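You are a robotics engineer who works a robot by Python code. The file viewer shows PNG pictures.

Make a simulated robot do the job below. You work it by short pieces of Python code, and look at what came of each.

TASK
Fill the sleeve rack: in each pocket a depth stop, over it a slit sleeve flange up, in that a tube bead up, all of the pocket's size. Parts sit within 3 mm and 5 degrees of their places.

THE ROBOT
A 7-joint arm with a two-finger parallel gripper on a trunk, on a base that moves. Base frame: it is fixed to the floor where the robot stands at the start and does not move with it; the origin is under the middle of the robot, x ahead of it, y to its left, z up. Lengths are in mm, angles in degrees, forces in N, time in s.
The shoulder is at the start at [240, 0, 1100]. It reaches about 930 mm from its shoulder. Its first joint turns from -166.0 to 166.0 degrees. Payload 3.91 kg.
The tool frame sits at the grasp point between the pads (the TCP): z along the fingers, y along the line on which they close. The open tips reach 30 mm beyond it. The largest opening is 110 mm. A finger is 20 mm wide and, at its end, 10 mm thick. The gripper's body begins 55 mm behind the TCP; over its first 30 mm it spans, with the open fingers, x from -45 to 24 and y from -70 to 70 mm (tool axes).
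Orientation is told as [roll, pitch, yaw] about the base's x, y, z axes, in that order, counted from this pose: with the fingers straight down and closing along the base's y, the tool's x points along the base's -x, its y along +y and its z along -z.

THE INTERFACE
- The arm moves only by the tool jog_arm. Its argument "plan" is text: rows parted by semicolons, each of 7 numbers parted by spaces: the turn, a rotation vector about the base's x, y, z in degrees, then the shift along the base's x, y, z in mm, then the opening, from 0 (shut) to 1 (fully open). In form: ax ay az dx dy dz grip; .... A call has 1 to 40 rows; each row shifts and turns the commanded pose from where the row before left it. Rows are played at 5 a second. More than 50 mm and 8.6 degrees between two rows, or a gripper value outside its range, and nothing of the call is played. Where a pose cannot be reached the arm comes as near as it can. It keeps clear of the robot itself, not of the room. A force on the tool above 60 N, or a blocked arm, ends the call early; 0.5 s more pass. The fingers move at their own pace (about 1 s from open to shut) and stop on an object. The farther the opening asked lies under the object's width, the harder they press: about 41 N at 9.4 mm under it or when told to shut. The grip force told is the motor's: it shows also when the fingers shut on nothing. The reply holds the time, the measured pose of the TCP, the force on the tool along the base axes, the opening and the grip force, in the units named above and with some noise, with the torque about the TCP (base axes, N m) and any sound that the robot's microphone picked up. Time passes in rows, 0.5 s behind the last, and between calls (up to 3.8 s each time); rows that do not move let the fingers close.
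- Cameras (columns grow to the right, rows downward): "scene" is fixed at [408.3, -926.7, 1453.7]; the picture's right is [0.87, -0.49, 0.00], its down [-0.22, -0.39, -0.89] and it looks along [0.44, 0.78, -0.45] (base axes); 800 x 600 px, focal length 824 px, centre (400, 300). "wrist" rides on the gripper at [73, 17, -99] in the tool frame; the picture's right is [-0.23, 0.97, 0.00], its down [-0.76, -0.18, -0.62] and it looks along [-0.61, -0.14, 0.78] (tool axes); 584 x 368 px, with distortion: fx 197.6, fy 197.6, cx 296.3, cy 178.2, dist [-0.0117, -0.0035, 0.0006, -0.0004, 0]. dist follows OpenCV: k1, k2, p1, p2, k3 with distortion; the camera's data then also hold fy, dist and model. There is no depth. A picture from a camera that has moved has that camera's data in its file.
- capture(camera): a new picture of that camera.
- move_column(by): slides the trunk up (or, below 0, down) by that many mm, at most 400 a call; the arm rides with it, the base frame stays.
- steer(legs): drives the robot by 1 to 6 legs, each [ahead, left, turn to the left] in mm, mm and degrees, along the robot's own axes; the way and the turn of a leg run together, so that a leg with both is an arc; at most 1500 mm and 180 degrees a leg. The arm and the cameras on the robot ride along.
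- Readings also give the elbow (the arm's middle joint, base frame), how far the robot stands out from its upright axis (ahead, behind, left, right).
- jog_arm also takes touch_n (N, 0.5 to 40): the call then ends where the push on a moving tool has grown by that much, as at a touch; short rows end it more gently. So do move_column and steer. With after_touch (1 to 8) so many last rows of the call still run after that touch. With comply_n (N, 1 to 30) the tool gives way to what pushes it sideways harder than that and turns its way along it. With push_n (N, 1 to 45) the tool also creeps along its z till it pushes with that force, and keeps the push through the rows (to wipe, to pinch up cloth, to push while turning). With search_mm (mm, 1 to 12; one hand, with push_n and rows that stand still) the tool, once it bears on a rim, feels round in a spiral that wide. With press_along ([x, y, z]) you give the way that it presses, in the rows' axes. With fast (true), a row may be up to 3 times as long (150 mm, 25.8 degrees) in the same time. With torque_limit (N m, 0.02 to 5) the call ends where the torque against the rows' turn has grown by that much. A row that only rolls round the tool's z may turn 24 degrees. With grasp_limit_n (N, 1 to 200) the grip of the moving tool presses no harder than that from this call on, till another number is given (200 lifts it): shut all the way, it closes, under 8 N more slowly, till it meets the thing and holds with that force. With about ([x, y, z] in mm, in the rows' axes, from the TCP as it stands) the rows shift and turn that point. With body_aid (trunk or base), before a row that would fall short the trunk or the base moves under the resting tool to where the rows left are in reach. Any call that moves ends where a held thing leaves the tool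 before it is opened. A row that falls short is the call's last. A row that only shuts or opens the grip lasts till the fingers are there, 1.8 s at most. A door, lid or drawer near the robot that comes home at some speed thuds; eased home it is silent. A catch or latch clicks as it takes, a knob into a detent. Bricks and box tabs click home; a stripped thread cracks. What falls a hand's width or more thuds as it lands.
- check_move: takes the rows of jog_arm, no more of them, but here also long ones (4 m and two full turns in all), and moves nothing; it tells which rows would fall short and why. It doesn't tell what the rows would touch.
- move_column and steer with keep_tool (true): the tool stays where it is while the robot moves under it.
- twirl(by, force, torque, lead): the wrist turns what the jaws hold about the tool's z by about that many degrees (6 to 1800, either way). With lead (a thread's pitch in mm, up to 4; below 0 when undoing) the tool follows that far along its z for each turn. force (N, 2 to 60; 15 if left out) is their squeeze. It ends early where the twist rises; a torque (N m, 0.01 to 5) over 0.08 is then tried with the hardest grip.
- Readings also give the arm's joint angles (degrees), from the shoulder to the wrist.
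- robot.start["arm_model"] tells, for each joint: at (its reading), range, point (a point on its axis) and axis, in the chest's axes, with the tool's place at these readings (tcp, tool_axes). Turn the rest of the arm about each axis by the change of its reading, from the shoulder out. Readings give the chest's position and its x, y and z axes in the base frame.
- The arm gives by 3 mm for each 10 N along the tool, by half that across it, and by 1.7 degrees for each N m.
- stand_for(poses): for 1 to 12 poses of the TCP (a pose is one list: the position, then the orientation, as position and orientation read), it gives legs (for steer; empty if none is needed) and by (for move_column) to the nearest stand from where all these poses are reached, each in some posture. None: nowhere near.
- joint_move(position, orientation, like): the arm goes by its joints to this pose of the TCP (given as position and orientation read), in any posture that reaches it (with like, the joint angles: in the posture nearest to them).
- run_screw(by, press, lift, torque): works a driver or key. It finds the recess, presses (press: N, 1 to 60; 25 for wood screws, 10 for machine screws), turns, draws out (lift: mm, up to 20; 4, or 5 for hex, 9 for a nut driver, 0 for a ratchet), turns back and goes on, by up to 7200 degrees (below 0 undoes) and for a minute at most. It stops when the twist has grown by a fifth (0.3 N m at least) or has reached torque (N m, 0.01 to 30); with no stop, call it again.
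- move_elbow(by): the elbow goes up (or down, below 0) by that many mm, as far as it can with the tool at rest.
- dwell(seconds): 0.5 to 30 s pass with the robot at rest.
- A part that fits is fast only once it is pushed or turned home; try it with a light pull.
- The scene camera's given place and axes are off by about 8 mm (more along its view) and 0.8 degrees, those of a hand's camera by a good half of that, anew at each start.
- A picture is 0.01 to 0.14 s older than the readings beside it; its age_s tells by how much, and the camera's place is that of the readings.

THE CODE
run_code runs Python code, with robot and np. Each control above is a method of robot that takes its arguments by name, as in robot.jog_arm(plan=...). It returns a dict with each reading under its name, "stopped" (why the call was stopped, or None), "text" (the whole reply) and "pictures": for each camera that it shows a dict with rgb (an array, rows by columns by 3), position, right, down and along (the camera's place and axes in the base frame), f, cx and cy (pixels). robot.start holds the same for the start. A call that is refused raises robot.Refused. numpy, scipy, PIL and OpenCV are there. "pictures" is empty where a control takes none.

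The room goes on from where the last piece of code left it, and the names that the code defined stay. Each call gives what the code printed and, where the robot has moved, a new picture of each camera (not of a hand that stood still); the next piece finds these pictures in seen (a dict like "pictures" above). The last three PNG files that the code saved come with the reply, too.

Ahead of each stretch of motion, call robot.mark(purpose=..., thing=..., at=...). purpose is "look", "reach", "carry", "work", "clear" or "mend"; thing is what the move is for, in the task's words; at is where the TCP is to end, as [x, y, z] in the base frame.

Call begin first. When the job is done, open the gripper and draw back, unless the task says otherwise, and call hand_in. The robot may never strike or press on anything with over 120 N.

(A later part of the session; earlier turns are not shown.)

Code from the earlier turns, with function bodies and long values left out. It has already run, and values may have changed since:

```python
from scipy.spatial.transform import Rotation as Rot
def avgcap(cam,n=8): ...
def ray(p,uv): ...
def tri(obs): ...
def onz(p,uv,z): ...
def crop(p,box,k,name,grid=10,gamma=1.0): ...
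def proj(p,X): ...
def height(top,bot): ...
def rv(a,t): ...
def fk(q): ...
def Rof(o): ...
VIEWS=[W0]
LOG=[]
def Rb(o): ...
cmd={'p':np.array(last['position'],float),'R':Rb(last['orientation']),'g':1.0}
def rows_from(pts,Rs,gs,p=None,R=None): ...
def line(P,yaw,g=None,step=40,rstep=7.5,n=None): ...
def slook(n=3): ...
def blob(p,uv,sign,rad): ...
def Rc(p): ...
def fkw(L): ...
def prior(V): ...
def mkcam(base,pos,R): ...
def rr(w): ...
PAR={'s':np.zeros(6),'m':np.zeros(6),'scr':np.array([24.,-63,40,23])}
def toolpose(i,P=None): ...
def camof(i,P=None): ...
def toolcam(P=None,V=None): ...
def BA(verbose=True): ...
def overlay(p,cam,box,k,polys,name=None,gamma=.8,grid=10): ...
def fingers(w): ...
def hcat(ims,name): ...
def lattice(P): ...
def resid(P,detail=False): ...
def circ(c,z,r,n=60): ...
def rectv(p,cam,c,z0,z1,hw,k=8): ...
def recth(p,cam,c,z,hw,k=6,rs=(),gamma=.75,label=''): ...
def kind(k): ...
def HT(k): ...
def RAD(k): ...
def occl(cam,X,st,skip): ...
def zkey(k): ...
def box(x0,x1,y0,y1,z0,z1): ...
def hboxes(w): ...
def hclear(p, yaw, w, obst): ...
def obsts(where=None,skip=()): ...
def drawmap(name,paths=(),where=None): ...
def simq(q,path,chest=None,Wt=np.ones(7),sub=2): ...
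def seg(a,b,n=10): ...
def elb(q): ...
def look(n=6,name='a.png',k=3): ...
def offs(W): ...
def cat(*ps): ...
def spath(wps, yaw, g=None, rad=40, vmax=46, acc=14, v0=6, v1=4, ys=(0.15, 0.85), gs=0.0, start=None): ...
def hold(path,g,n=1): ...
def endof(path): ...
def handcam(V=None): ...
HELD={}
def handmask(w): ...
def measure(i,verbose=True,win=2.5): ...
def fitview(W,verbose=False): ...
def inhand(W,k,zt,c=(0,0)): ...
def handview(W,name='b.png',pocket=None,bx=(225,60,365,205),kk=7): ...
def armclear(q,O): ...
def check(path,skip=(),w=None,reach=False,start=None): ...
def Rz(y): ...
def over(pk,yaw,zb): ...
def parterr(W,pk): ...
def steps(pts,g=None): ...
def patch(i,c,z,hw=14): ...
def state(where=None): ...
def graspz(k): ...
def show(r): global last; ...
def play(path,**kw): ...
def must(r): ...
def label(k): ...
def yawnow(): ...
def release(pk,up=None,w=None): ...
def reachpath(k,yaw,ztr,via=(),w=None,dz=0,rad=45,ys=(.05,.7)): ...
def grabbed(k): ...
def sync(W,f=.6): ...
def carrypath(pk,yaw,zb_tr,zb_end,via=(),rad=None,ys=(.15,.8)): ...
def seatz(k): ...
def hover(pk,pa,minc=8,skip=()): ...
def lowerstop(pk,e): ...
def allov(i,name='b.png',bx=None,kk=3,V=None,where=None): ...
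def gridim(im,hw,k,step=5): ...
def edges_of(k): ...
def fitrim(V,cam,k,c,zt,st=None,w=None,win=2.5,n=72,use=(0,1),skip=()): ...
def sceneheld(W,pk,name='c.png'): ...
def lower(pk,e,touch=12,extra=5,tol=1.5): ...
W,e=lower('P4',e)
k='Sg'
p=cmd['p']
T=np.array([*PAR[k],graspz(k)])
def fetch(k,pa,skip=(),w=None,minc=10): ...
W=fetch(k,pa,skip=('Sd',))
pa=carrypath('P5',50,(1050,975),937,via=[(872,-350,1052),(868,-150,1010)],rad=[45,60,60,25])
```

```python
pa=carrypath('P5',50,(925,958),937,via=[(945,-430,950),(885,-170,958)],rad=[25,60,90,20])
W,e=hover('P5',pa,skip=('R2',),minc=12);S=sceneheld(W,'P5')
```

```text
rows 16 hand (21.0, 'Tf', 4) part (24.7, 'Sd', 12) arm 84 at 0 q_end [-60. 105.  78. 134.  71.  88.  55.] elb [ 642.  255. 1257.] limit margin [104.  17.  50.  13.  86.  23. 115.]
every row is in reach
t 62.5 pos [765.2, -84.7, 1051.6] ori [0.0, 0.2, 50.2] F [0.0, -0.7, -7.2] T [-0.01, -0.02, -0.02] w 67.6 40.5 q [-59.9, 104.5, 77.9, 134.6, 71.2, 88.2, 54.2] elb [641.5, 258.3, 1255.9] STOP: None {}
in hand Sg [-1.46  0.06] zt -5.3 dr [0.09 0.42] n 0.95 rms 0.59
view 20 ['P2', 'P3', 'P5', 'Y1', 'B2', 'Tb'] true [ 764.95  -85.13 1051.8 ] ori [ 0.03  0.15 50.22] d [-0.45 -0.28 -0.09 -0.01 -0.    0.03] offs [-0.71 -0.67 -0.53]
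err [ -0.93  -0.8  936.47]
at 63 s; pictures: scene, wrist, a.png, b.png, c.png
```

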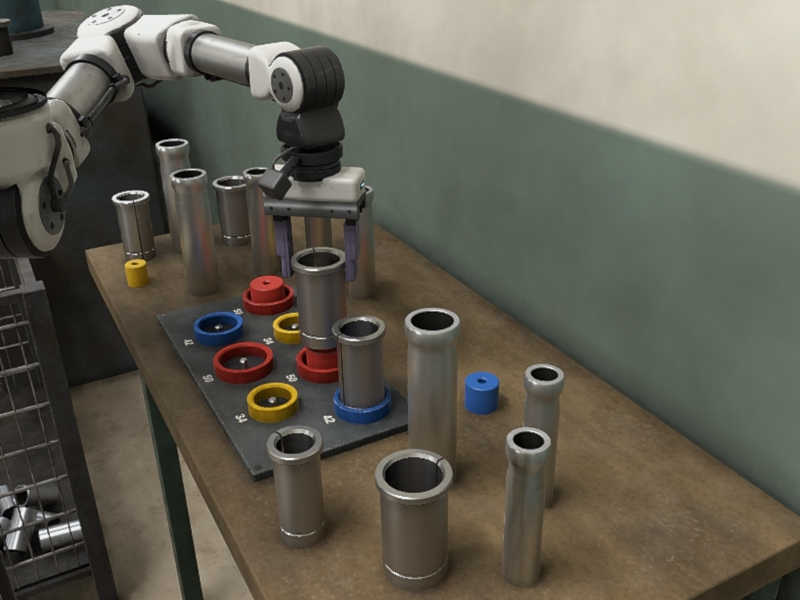

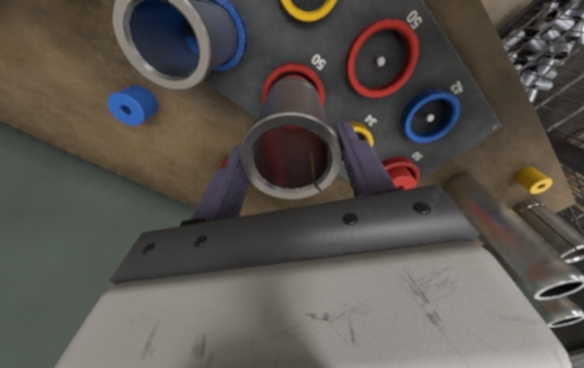

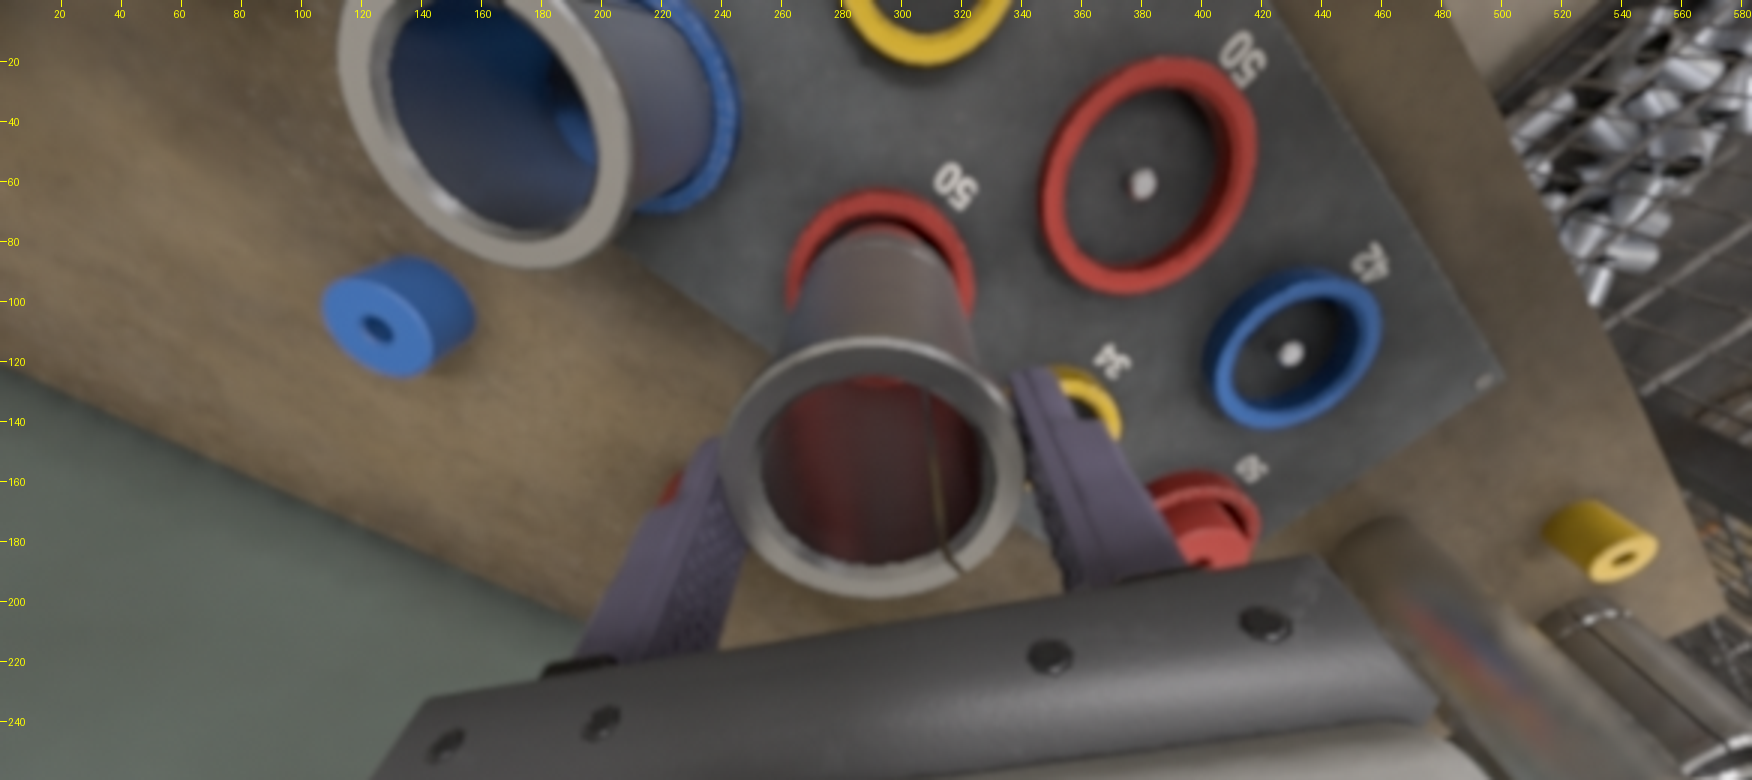

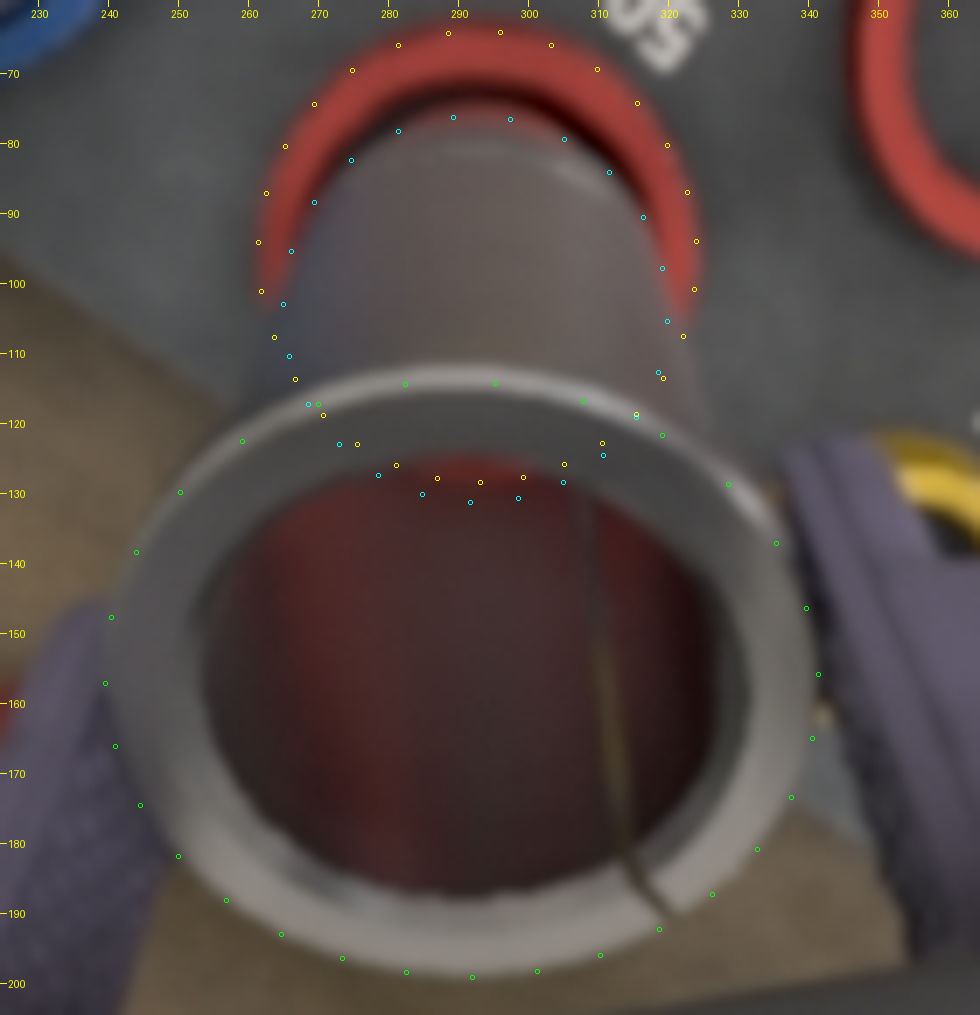

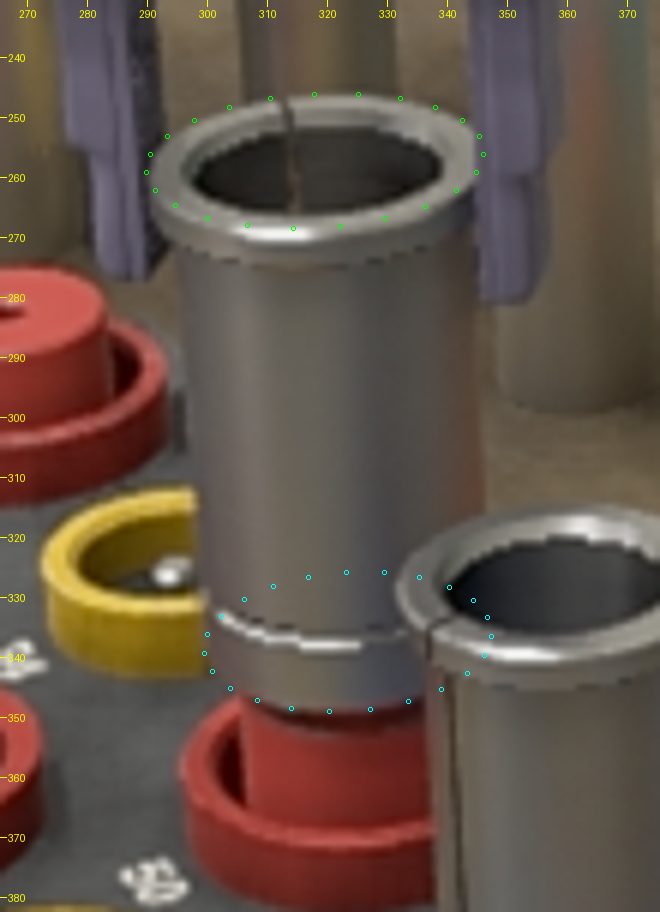

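```python
W,e=lower('P5',e*[.8,.8,1]);sync(W);release('P5',up=75)
```

```text
t 65.6 pos [766.7, -85.0, 1007.5] ori [-0.1, 0.2, 50.2] F [-0.8, 0.6, -5.0] T [-0.03, 0.0, -0.02] w 67.6 41.5 q [-59.2, 101.9, 84.9, 136.1, 78.0, 84.8, 53.2] elb [650.6, 260.4, 1237.6] STOP: stopped in row 11: the force on the tool changed by as much as was asked; the commanded pose now lies on the row's line, as far along as the tool got {}
in hand Sg [-1.48  0.1 ] zt -5.3 dr [0.09 0.49] n 0.93 rms 0.61
view 21 ['P2', 'P3', 'P5', 'Y1', 'B2'] true [ 766.08  -84.94 1006.93] ori [-0.    0.16 50.21] d [-0.79 -0.24 -0.6   0.02  0.03 -0.01] offs [-0.32 -1.12 -0.69]
bottom at [  0.18  -0.66 891.59] shift in hand [-0.02  0.05]
t 67.4 pos [765.1, -84.3, 1081.4] ori [-0.1, 0.2, 50.2] F [0.2, -0.7, 0.4] T [-0.01, -0.02, 0.04] w 81.9 0.1 q [-60.1, 106.2, 73.7, 132.6, 67.1, 90.5, 55.1] elb [639.0, 253.3, 1269.3] STOP: None {}
at 67 s; pictures: scene, wrist, b.png
```

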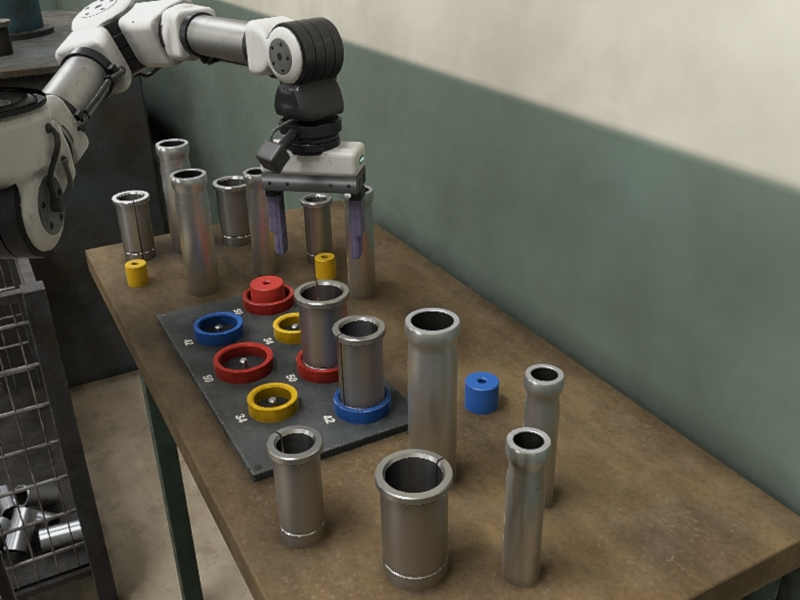

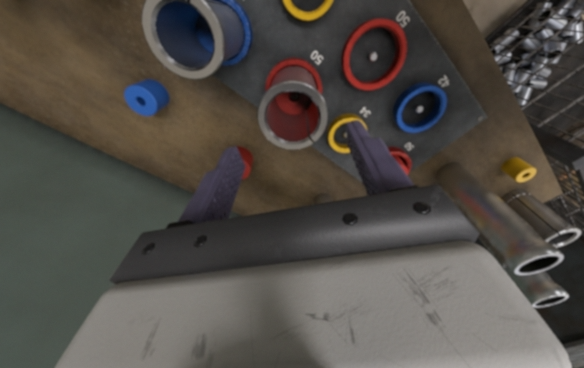

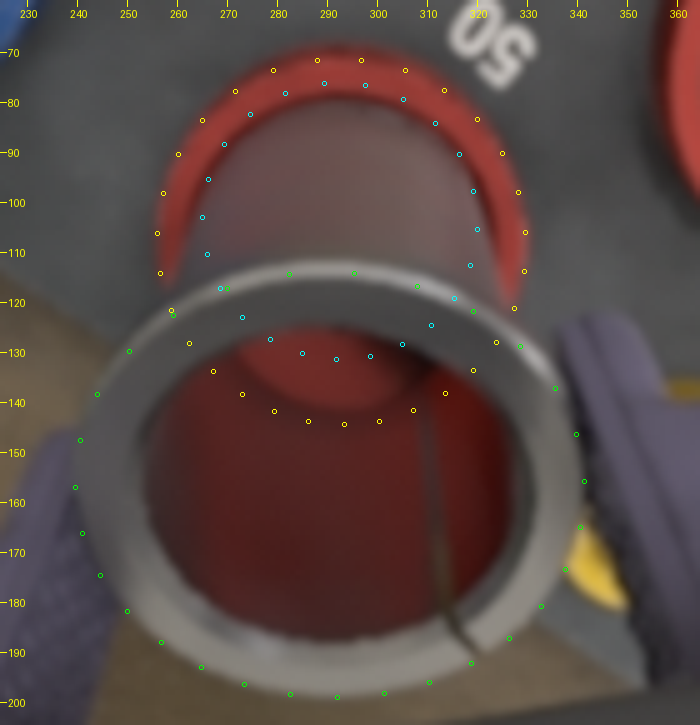

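```python
W=look(name=None);fitview(W)
k='Y1';robot.mark(purpose='reach',thing=label(k),at=[*PAR[k].round(1),graspz(k)])
r=show(robot.steer(legs=[[-70,0,0]]));print(r['chest position'],r['chest axes'])
CR=Rot.from_euler('z',r['chest axes'][0][1]).as_matrix()
cmd.update(p=np.array(r['position']),R=Rb([0,0,r['orientation'][2]]))
W=look(name=None);fitview(W);sd=BA(False);sync(W,1.);allov(W['id'],'a.png')
for n in ['Ta','Tb','Sa','Y1']: print(n,PAR[n],sd[n])
ks,O=obsts(skip=(k,));print([(y,round(hclear(np.array([*PAR[k],graspz(k)]),y,52,O).min())) for y in range(20,120,10)])
T=np.array([*PAR[k],graspz(k)])
pa=spath([[655,130,1118],[T[0],T[1],1118],T],48,g=52/110,rad=[60,60],gs=.05)
check(pa,skip=(k,),w=60,reach=True)
```

```text
view 22 ['P2', 'P3', 'P6', 'Y1', 'B2', 'Sa', 'Tb'] true [ 765.59  -84.88 1081.76] ori [-0.04  0.11 50.25] d [-0.22 -0.22  0.09  0.01 -0.01  0.02] offs [-0.61 -0.39 -0.45]
t 68.7 pos [699.1, -85.6, 1082.5] ori [-0.1, 0.2, 50.2] F [-0.1, -0.4, -0.4] T [0.04, -0.03, -0.02] w 81.9 0.0 q [-60.0, 106.2, 73.8, 132.6, 67.1, 90.5, 55.1] elb [573.8, 251.8, 1268.3] STOP: None {}
[272.6, -28.2, 1158.9] [[1.0, 0.0059, 0.0008], [-0.0059, 1.0, 0.0], [-0.0008, 0.0, 1.0]]
view 23 ['P1', 'P2', 'P6', 'Y1', 'B2', 'Sa'] true [ 698.06  -85.76 1081.79] ori [ 0.03  0.15 50.21] d [-0.28 -0.26  0.01  0.01  0.03  0.01] offs [-1.04 -0.16 -0.71]
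cost 53.555013861229504 535 227
Ta [732.47 424.66] [0.66 1.76]
Tb [707.44 249.44] [0.42 1.13]
Sa [653.82 435.19] [0.54 1.36]
Y1 [624.23 326.17] [0.41 0.73]
[(20, 25), (30, 26), (40, 29), (50, 29), (60, 27), (70, 25), (80, 27), (90, 32), (100, 32), (110, 28)]
rows 17 hand (20.5, 'Tb', 9) part (999,) arm 58 at 16 q_end [-113.   76.   85.  117.  100.  101.  129.] elb [ 269.  308. 1073.] limit margin [51. 18. 62. 12. 64.  2. 43.]
every row is in reach
at 69 s; pictures: scene, wrist, a.png
```

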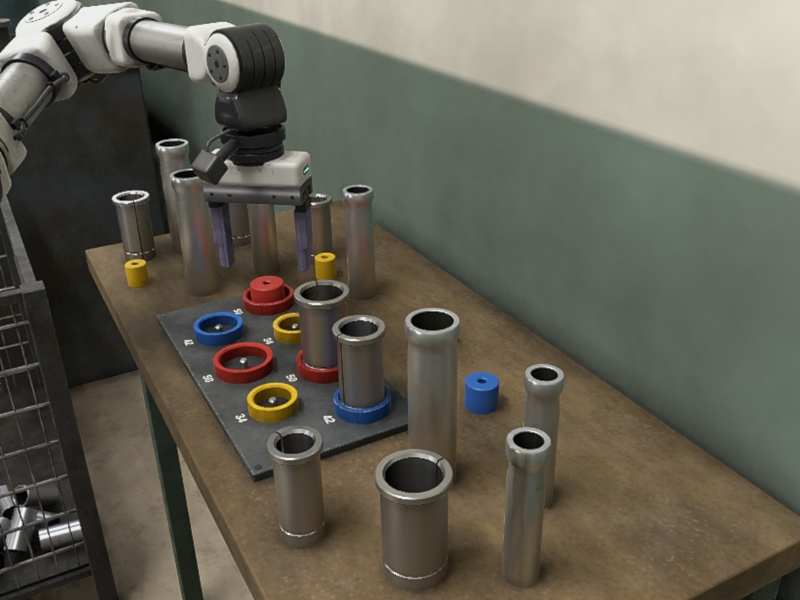

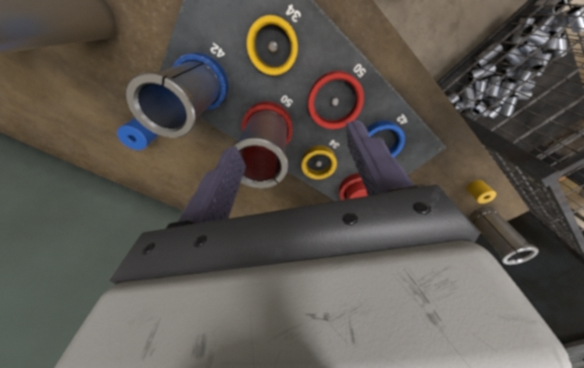

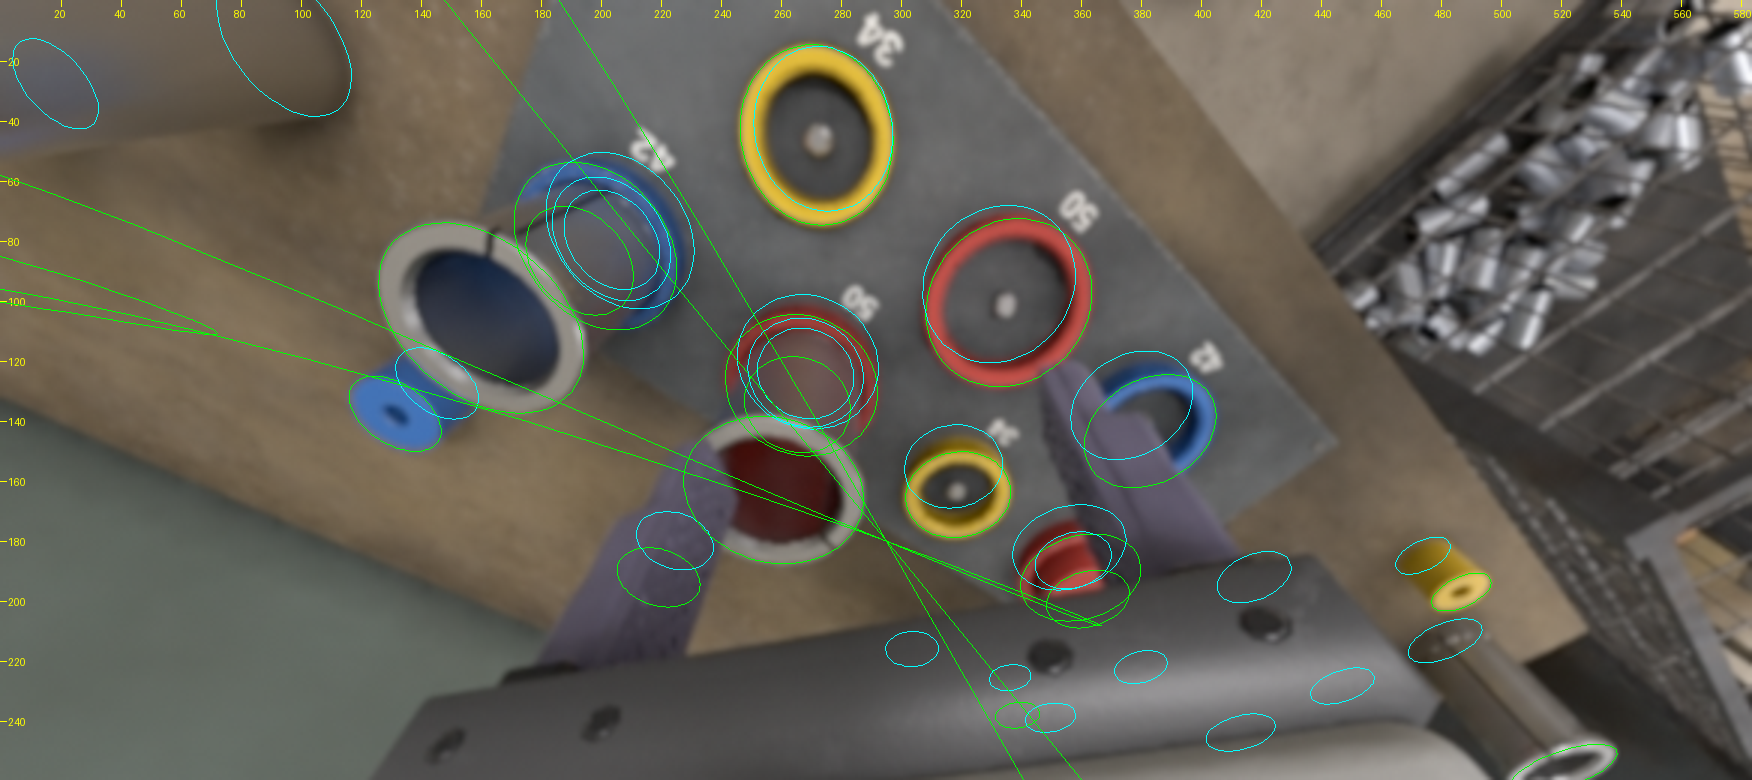

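```python
W=fetch(k,pa,w=60)
W,e=hover('P6',carrypath('P6',45,(1092,1050),920,via=[(700,170,1092)],rad=[60,80,70]),skip=('P6',),minc=12);lowerstop('P6',e*[.8,.8,1])
```

```text
rows 18 hand (20.5, 'Tb', 9) part (999,) arm 58 at 16 q_end [-113.   76.   85.  117.  100.  101.  129.] elb [ 269.  308. 1073.] limit margin [51. 18. 62. 12. 64.  2. 43.]
every row is in reach
t 73.8 pos [624.4, 326.5, 931.2] ori [0.0, 0.3, 47.8] F [-0.5, 0.1, 0.4] T [-0.04, -0.03, 0.0] w 31.5 40.7 q [-112.9, 89.8, 93.5, 117.2, 91.7, 87.1, 128.0] elb [263.1, 317.5, 1156.2] STOP: None {}
in hand Y1 [1.02 0.16] zt -16.7 dr [-0.03  0.36] n 0.94 rms 0.45
view 24 [] true [624.15 326.63 931.14] ori [ 0.02  0.22 47.91] d [0. 0. 0. 0. 0. 0.] offs [-0.08  0.46 -0.56]
in hand Y1 [1.02 0.16] zt -16.7 dr [-0.03  0.36] n 0.94 rms 0.45
rows 19 hand (29.8, 'Tb', 0) part (21.8, 'Tb', 9) arm 65 at 0 q_end [-68. 107.  96. 125.  79.  76.  81.] elb [ 532.  281. 1261.] limit margin [51. 10. 51. 22. 74. 14. 43.]
every row is in reach
t 78.0 pos [766.4, 19.1, 970.7] ori [0.2, 0.0, 45.1] F [0.4, 0.4, -1.0] T [-0.02, -0.01, 0.0] w 31.5 40.8 q [-68.8, 102.6, 94.0, 124.7, 81.7, 79.8, 80.5] elb [529.7, 285.2, 1238.8] STOP: None {}
in hand Y1 [ 1.13 -0.08] zt -16.7 dr [-0.18  0.27] n 0.98 rms 0.36
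view 25 ['P3', 'P6', 'R3'] true [765.55  19.35 970.96] ori [ 0.17  0.04 45.11] d [-0.57 -0.61  0.27 -0.02  0.   -0.01] offs [-0.5   0.85 -1.69]
err [ -0.4    0.85 918.31]
t 79.7 pos [766.2, 18.0, 942.4] ori [0.1, 0.1, 45.1] F [-0.9, 0.8, 4.6] T [-0.01, 0.03, 0.02] w 31.5 40.8 q [-67.8, 100.7, 97.6, 124.7, 85.3, 77.8, 79.6] elb [536.9, 285.7, 1221.5] STOP: None {}
view 26 ['P3', 'R3'] true [765.75  17.95 942.84] ori [ 0.09  0.08 45.06] d [-0.1  -0.19  0.21 -0.   -0.   -0.02] offs [-0.62  0.13  1.39]
seated at [ -0.17  -0.63 890.18]
at 80 s; pictures: scene, wrist, c.png, a.png, b.png
```

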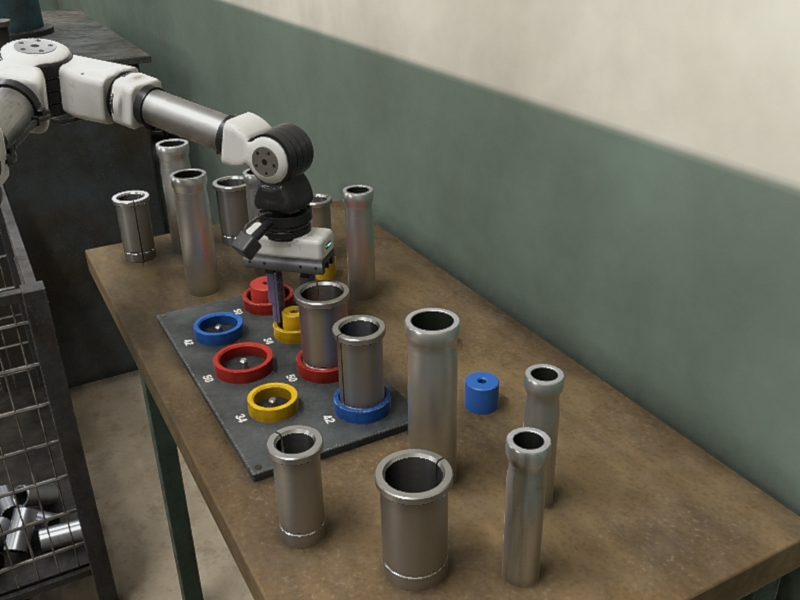

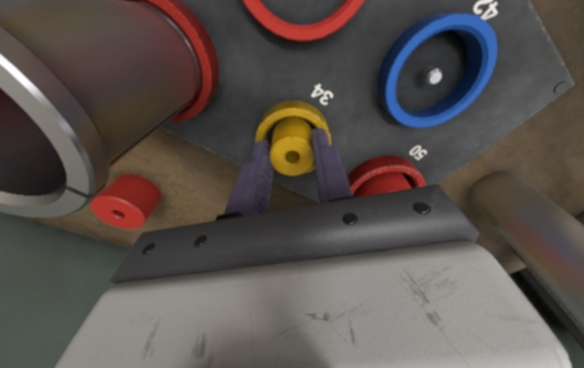

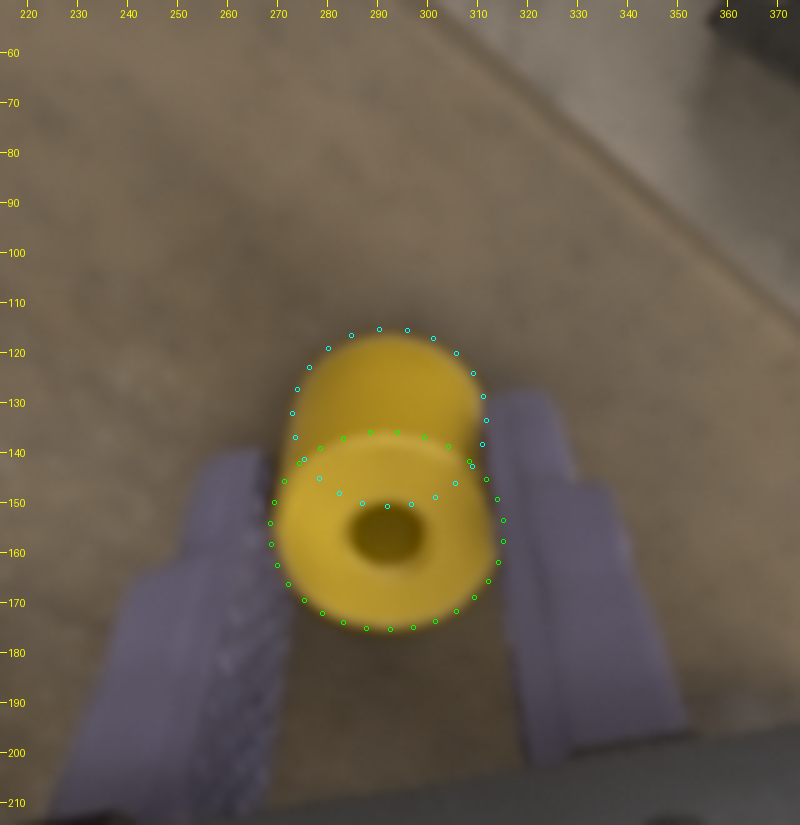

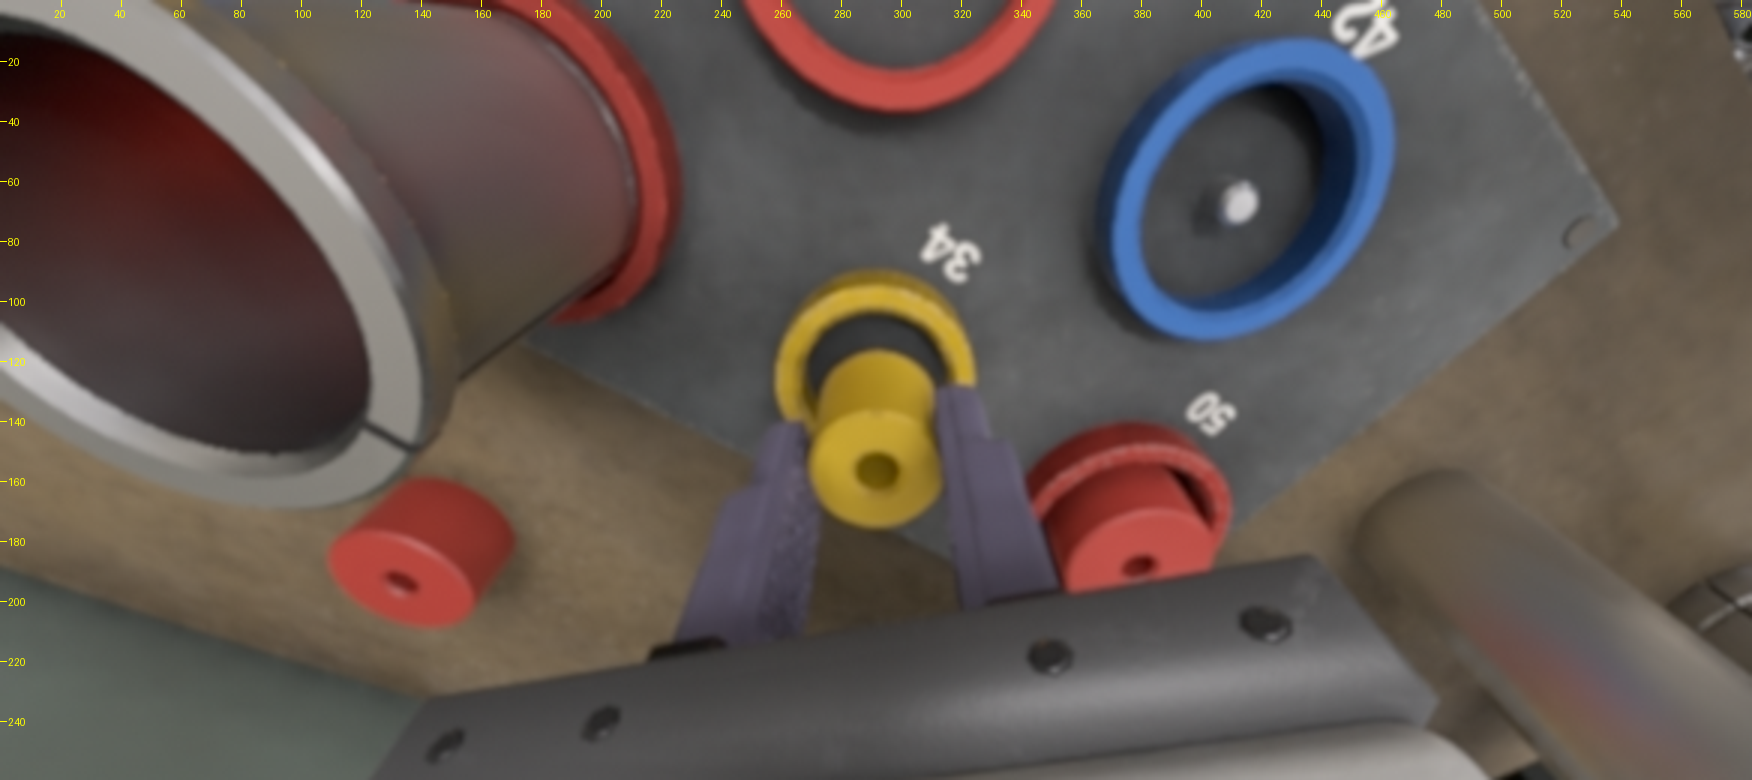

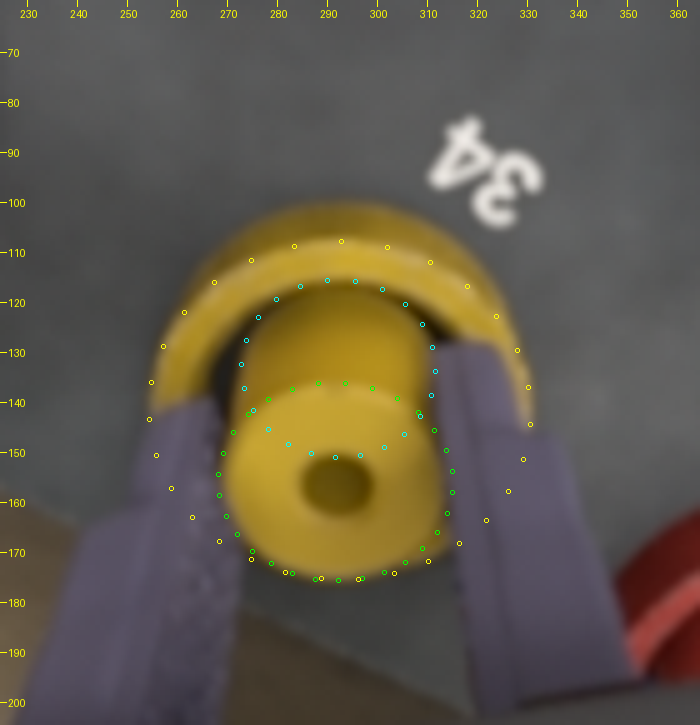

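```python
release('P6')
k='R3';p=cmd['p'];T=np.array([*PAR[k],graspz(k)])
pa=spath([[p[0]+8,p[1],1000],[860,-5,1008],[T[0],T[1],990],T],45,g=68/110,rad=[25,60,35],gs=.1)
W=fetch(k,pa,skip=('Y1',))
pa=carrypath('P2',45,(950,950),920,via=[(850,0,960),(766,26,960)],rad=[30,60,60,22]);check(pa,skip=('P2',),reach=True)
pb=carrypath('P2',45,1022,920,rad=[60,45]);check(pb,skip=('P2',))
```

```text
t 81.6 pos [766.2, 17.8, 968.6] ori [0.2, 0.0, 45.1] F [-1.4, -0.1, 0.2] T [0.0, -0.01, -0.01] w 48.2 0.1 q [-68.4, 102.5, 94.4, 124.7, 82.0, 79.5, 80.2] elb [533.7, 285.5, 1236.5] STOP: None {}
rows 11 hand (31.8, 'Sg', 0) part (999,) arm 67 at 9 q_end [-38.  97. 100.  92.  83.  80.  83.] elb [ 676.  167. 1197.] limit margin [96. 20. 47. 23. 81. 31. 87.]
every row is in reach
t 85.2 pos [921.9, -91.0, 930.1] ori [0.2, 0.0, 45.1] F [0.0, -0.3, 0.8] T [-0.02, -0.02, 0.02] w 47.7 40.8 q [-37.8, 96.8, 100.3, 91.3, 83.2, 79.8, 83.1] elb [677.5, 163.0, 1195.9] STOP: None {}
in hand R3 [-0.45  0.24] zt -15.4 dr [-0.19  0.41] n 1.00 rms 0.39
view 27 ['Y2'] true [921.7  -91.25 929.87] ori [ 0.2   0.02 45.05] d [-0.23  0.01 -0.03 -0.    0.    0.02] offs [ 0.05  0.23 -1.83]
in hand R3 [-0.47  0.24] zt -15.4 dr [-0.2   0.41] n 1.00 rms 0.38
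rows 13 hand (20.2, 'Sg', 9) part (28.6, 'Y1', 8) arm 72 at 0 q_end [-70. 105.  92. 142.  82.  77.  65.] elb [ 522.  288. 1252.] limit margin [92. 18. 48.  5. 82. 30. 87.]
every row is in reach
rows 15 hand (27.9, 'Sg', 14) part (20.1, 'Sg', 9) arm 72 at 0 q_end [-70. 104.  91. 142.  82.  78.  65.] elb [ 523.  290. 1246.] limit margin [92. 14. 48.  5. 82. 26. 88.]
at 85 s; pictures: scene, wrist, c.png
```

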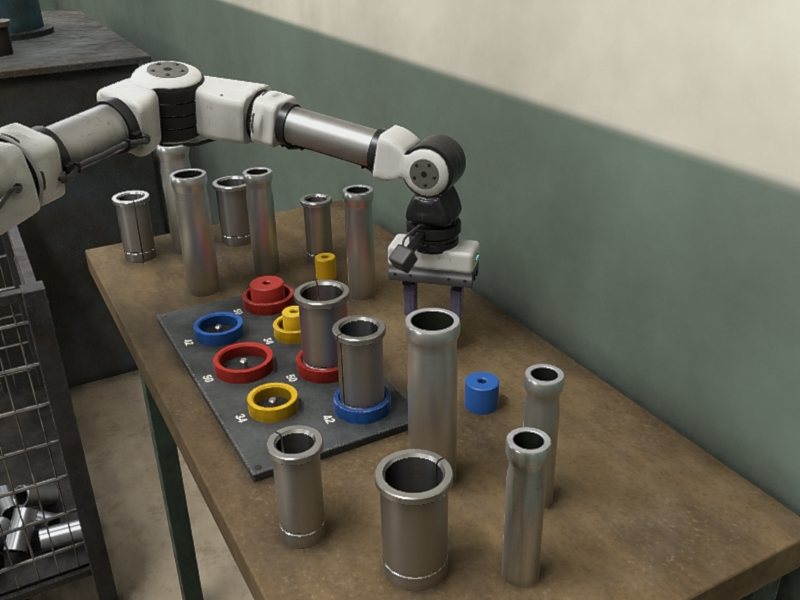

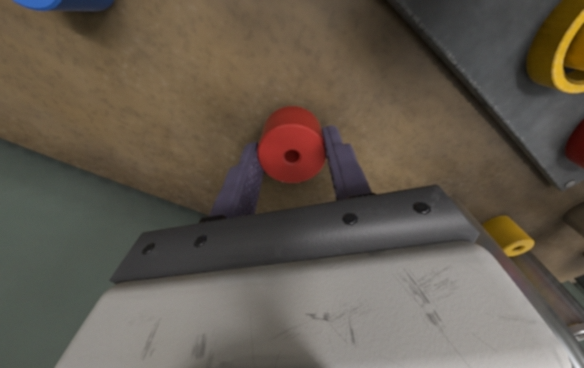

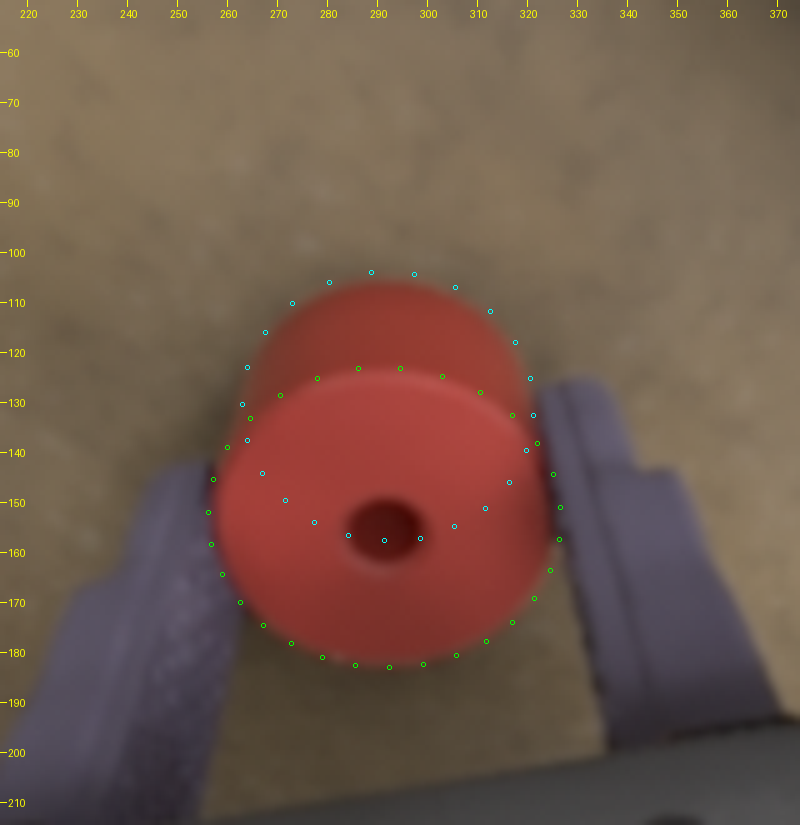

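```python
W,e=hover('P2',pa,skip=('P2',),minc=12);lowerstop('P2',e*[.8,.8,1])
```

```text
rows 13 hand (20.2, 'Sg', 9) part (28.6, 'Y1', 8) arm 72 at 0 q_end [-70. 105.  92. 142.  82.  77.  65.] elb [ 522.  288. 1252.] limit margin [92. 18. 48.  5. 82. 30. 87.]
every row is in reach
t 88.3 pos [676.6, -33.1, 972.0] ori [0.0, 0.1, 44.9] F [-0.4, -0.2, -1.7] T [-0.02, -0.01, 0.0] w 47.8 40.5 q [-69.9, 104.8, 91.8, 141.4, 81.9, 77.3, 65.0] elb [523.2, 284.7, 1249.1] STOP: None {}
in hand R3 [-2.89  0.89] zt -15.4 dr [-1.05  0.09] n 1.00 rms 0.39
view 28 ['P1', 'P2', 'P3', 'P4'] true [676.77 -32.36 971.57] ori [-0.02  0.13 44.97] d [ 0.09 -0.03  0.05 -0.   -0.    0.01] offs [ 2.54 -1.22  0.19]
err [  0.3   -2.57 920.2 ]
Traceback (most recent call last):
  File "code41", line 2, in <module>
    W,e=hover('P2',pa,skip=('P2',),minc=12);lowerstop('P2',e*[.8,.8,1])
        ~~~~~^^^^^^^^^^^^^^^^^^^^^^^^^^^^^^
  File "code25", line 14, in hover
    if np.linalg.norm(HELD['c']-c0)>.8 or np.linalg.norm(e[:2])>3.5: raise RuntimeError('look first')
                                                                     ^^^^^^^^^^^^^^^^^^^^^^^^^^^^^^^^
RuntimeError: look first
at 88 s; pictures: scene, wrist, a.png, b.png
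```

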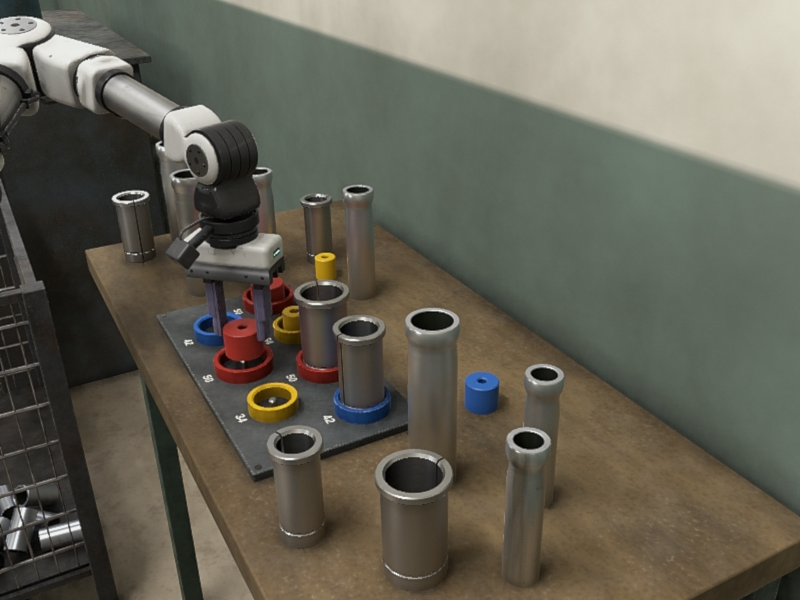

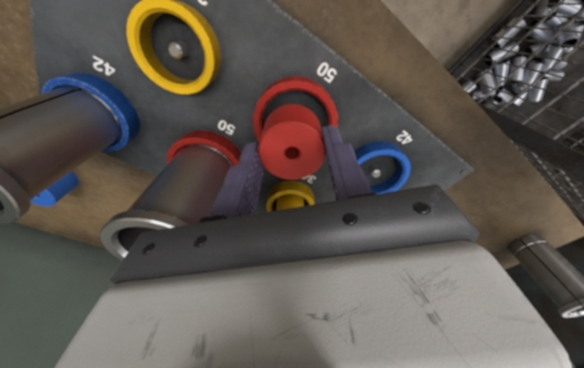

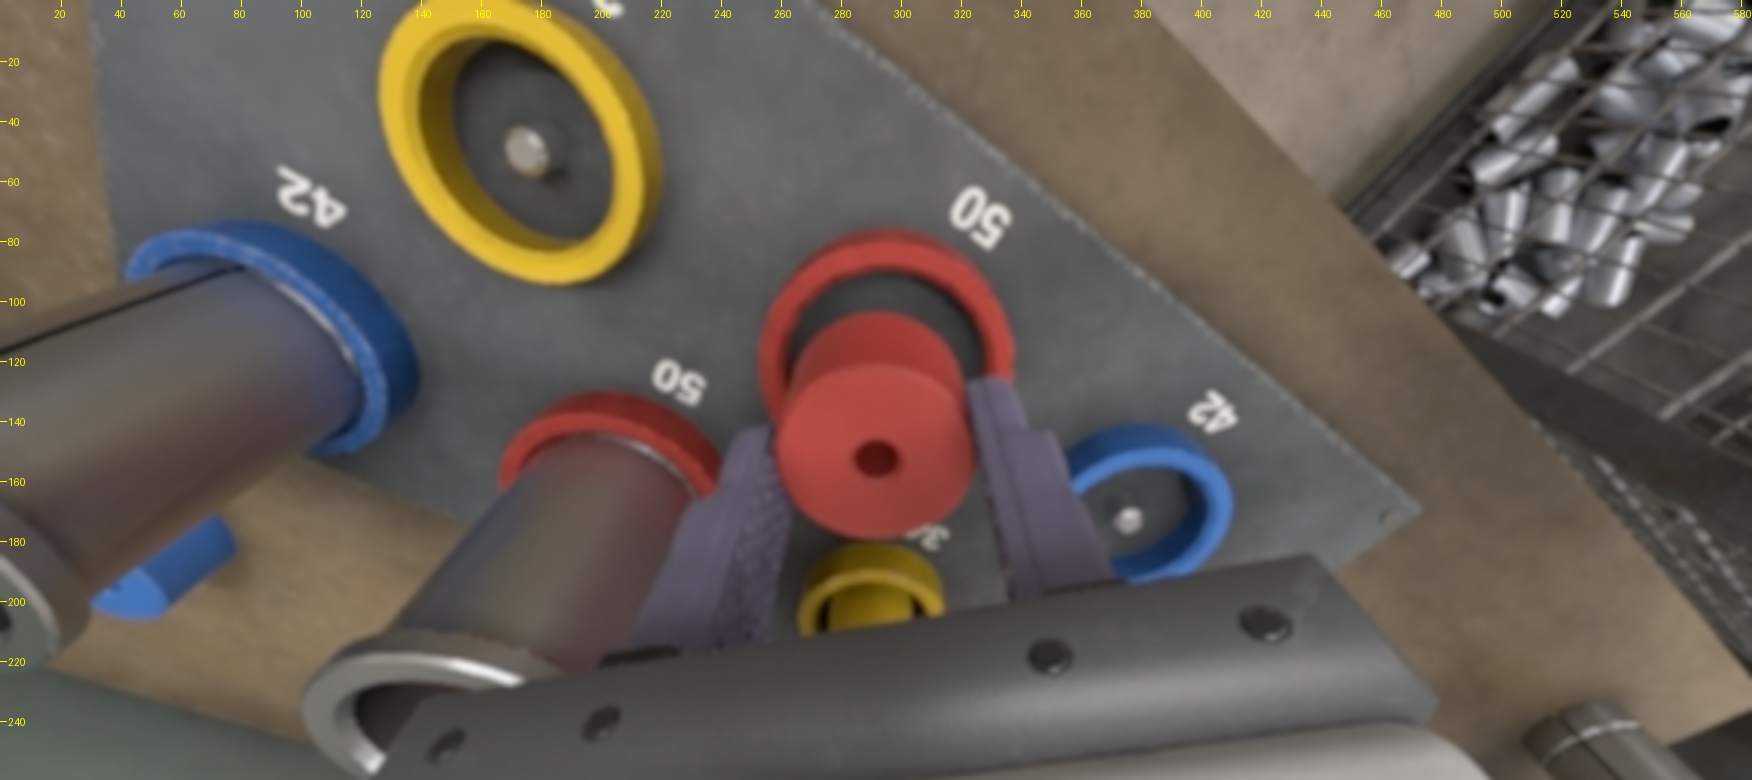

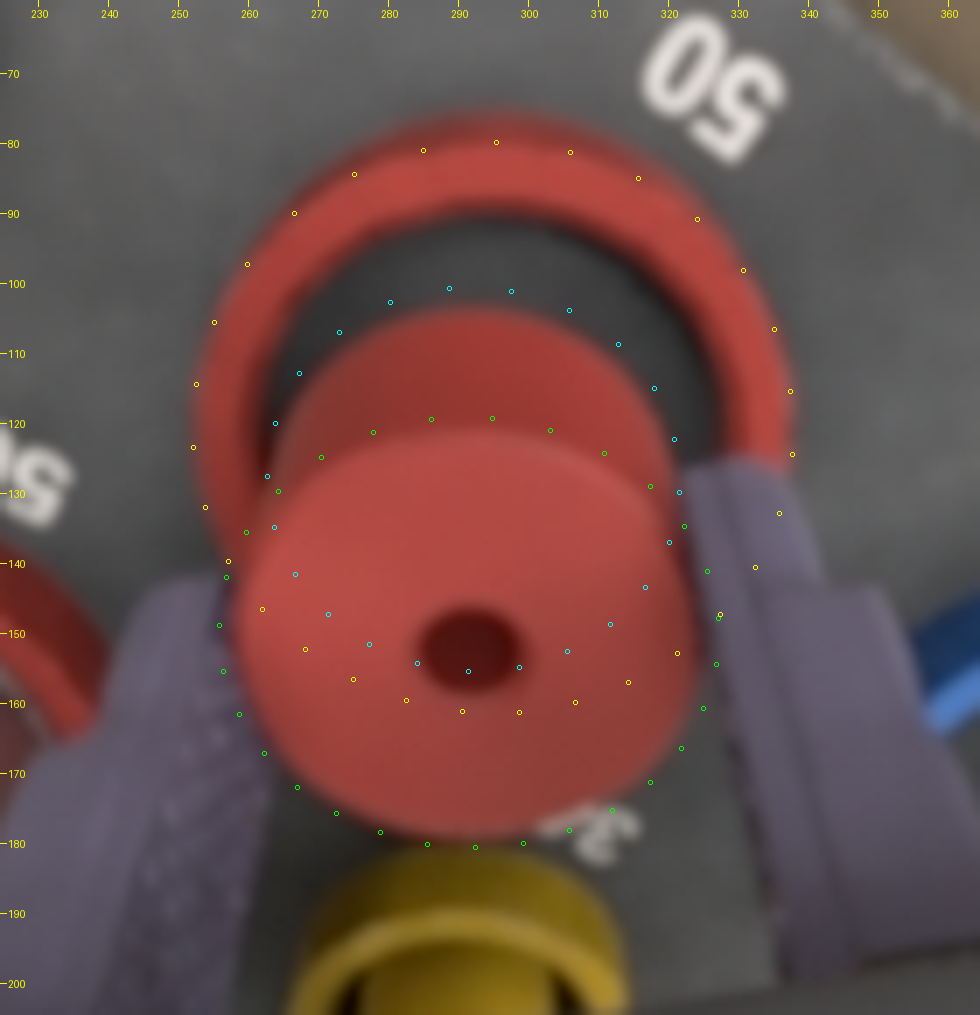

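```python
W=VIEWS[-1];print(last['text']);print([L['chest position'] for L in LOG[-6:]])
for zt in (-18,-19,-20,-21): inhand(W,k,zt)
def inhand_z(W,k,dr0):
    z0=HELD['zt'];c=HELD['c']
    for it in range(3):
        f=fitrim(W,handcam(W),k,c,z0,win=3.5);r=edges_of(k)[0][1][-1][0];C=handcam(W)['position']
        s=(r+dr0)/(r+f['dr'][0]);z0=C[2]-(C[2]-z0)*s;c=C[:2]+(f['c']-C[:2])*s
    return inhand(W,k,z0,c)
inhand_z(W,k,-.19);fitview(W);handview(W,pocket='P2');print(parterr(W,'P2'));S=sceneheld(W,'P2')
```

```text
t: 88.3
position: [676.6, -33.1, 972.0]
orientation: [0.0, 0.1, 44.9]
force: [-0.4, -0.2, -1.7]
torque: [-0.02, -0.01, 0.0]
grip_width: 47.8
finger_force: 40.5
joint angles: [-69.9, 104.8, 91.8, 141.4, 81.9, 77.3, 65.0]
elbow: [523.2, 284.7, 1249.1]
joints allow a turn about the tool's z of: [100.0, -240.0]
trunk travel left (down, up): [-675.0, 8.0]
robot x, y, heading: [133.0, -29.5, 0.3]
stands out: [601.0, 340.0, 384.0, 340.0]
chest position: [272.9, -28.2, 1158.8]
chest axes: [[1.0, 0.0058, 0.0], [-0.0058, 1.0, 0.0], [0.0, 0.0, 1.0]]
[[272.9, -28.2, 1158.9], [272.9, -28.2, 1158.8], [272.6, -28.1, 1159.0], [272.9, -28.2, 1158.7], [272.9, -28.2, 1158.8], [272.9, -28.2, 1158.8]]
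in hand R3 [-1.32  0.46] zt -18.0 dr [-0.54  0.2 ] n 1.00 rms 0.39
in hand R3 [-0.73  0.29] zt -19.0 dr [-0.35  0.25] n 1.00 rms 0.38
in hand R3 [-0.13  0.12] zt -20.0 dr [-0.15  0.29] n 1.00 rms 0.38
in hand R3 [ 0.46 -0.05] zt -21.0 dr [0.03 0.33] n 1.00 rms 0.38
in hand R3 [-0.21  0.15] zt -19.9 dr [-0.19  0.28] n 1.00 rms 0.38
view 28 ['P1', 'P2', 'P3', 'P4'] true [676.77 -32.36 971.57] ori [-0.02  0.13 44.97] d [ 0.09 -0.04  0.05 -0.   -0.    0.01] offs [ 2.54 -1.22  0.19]
[  2.72  -1.2  915.72]
at 88 s; pictures: b.png, c.png
```

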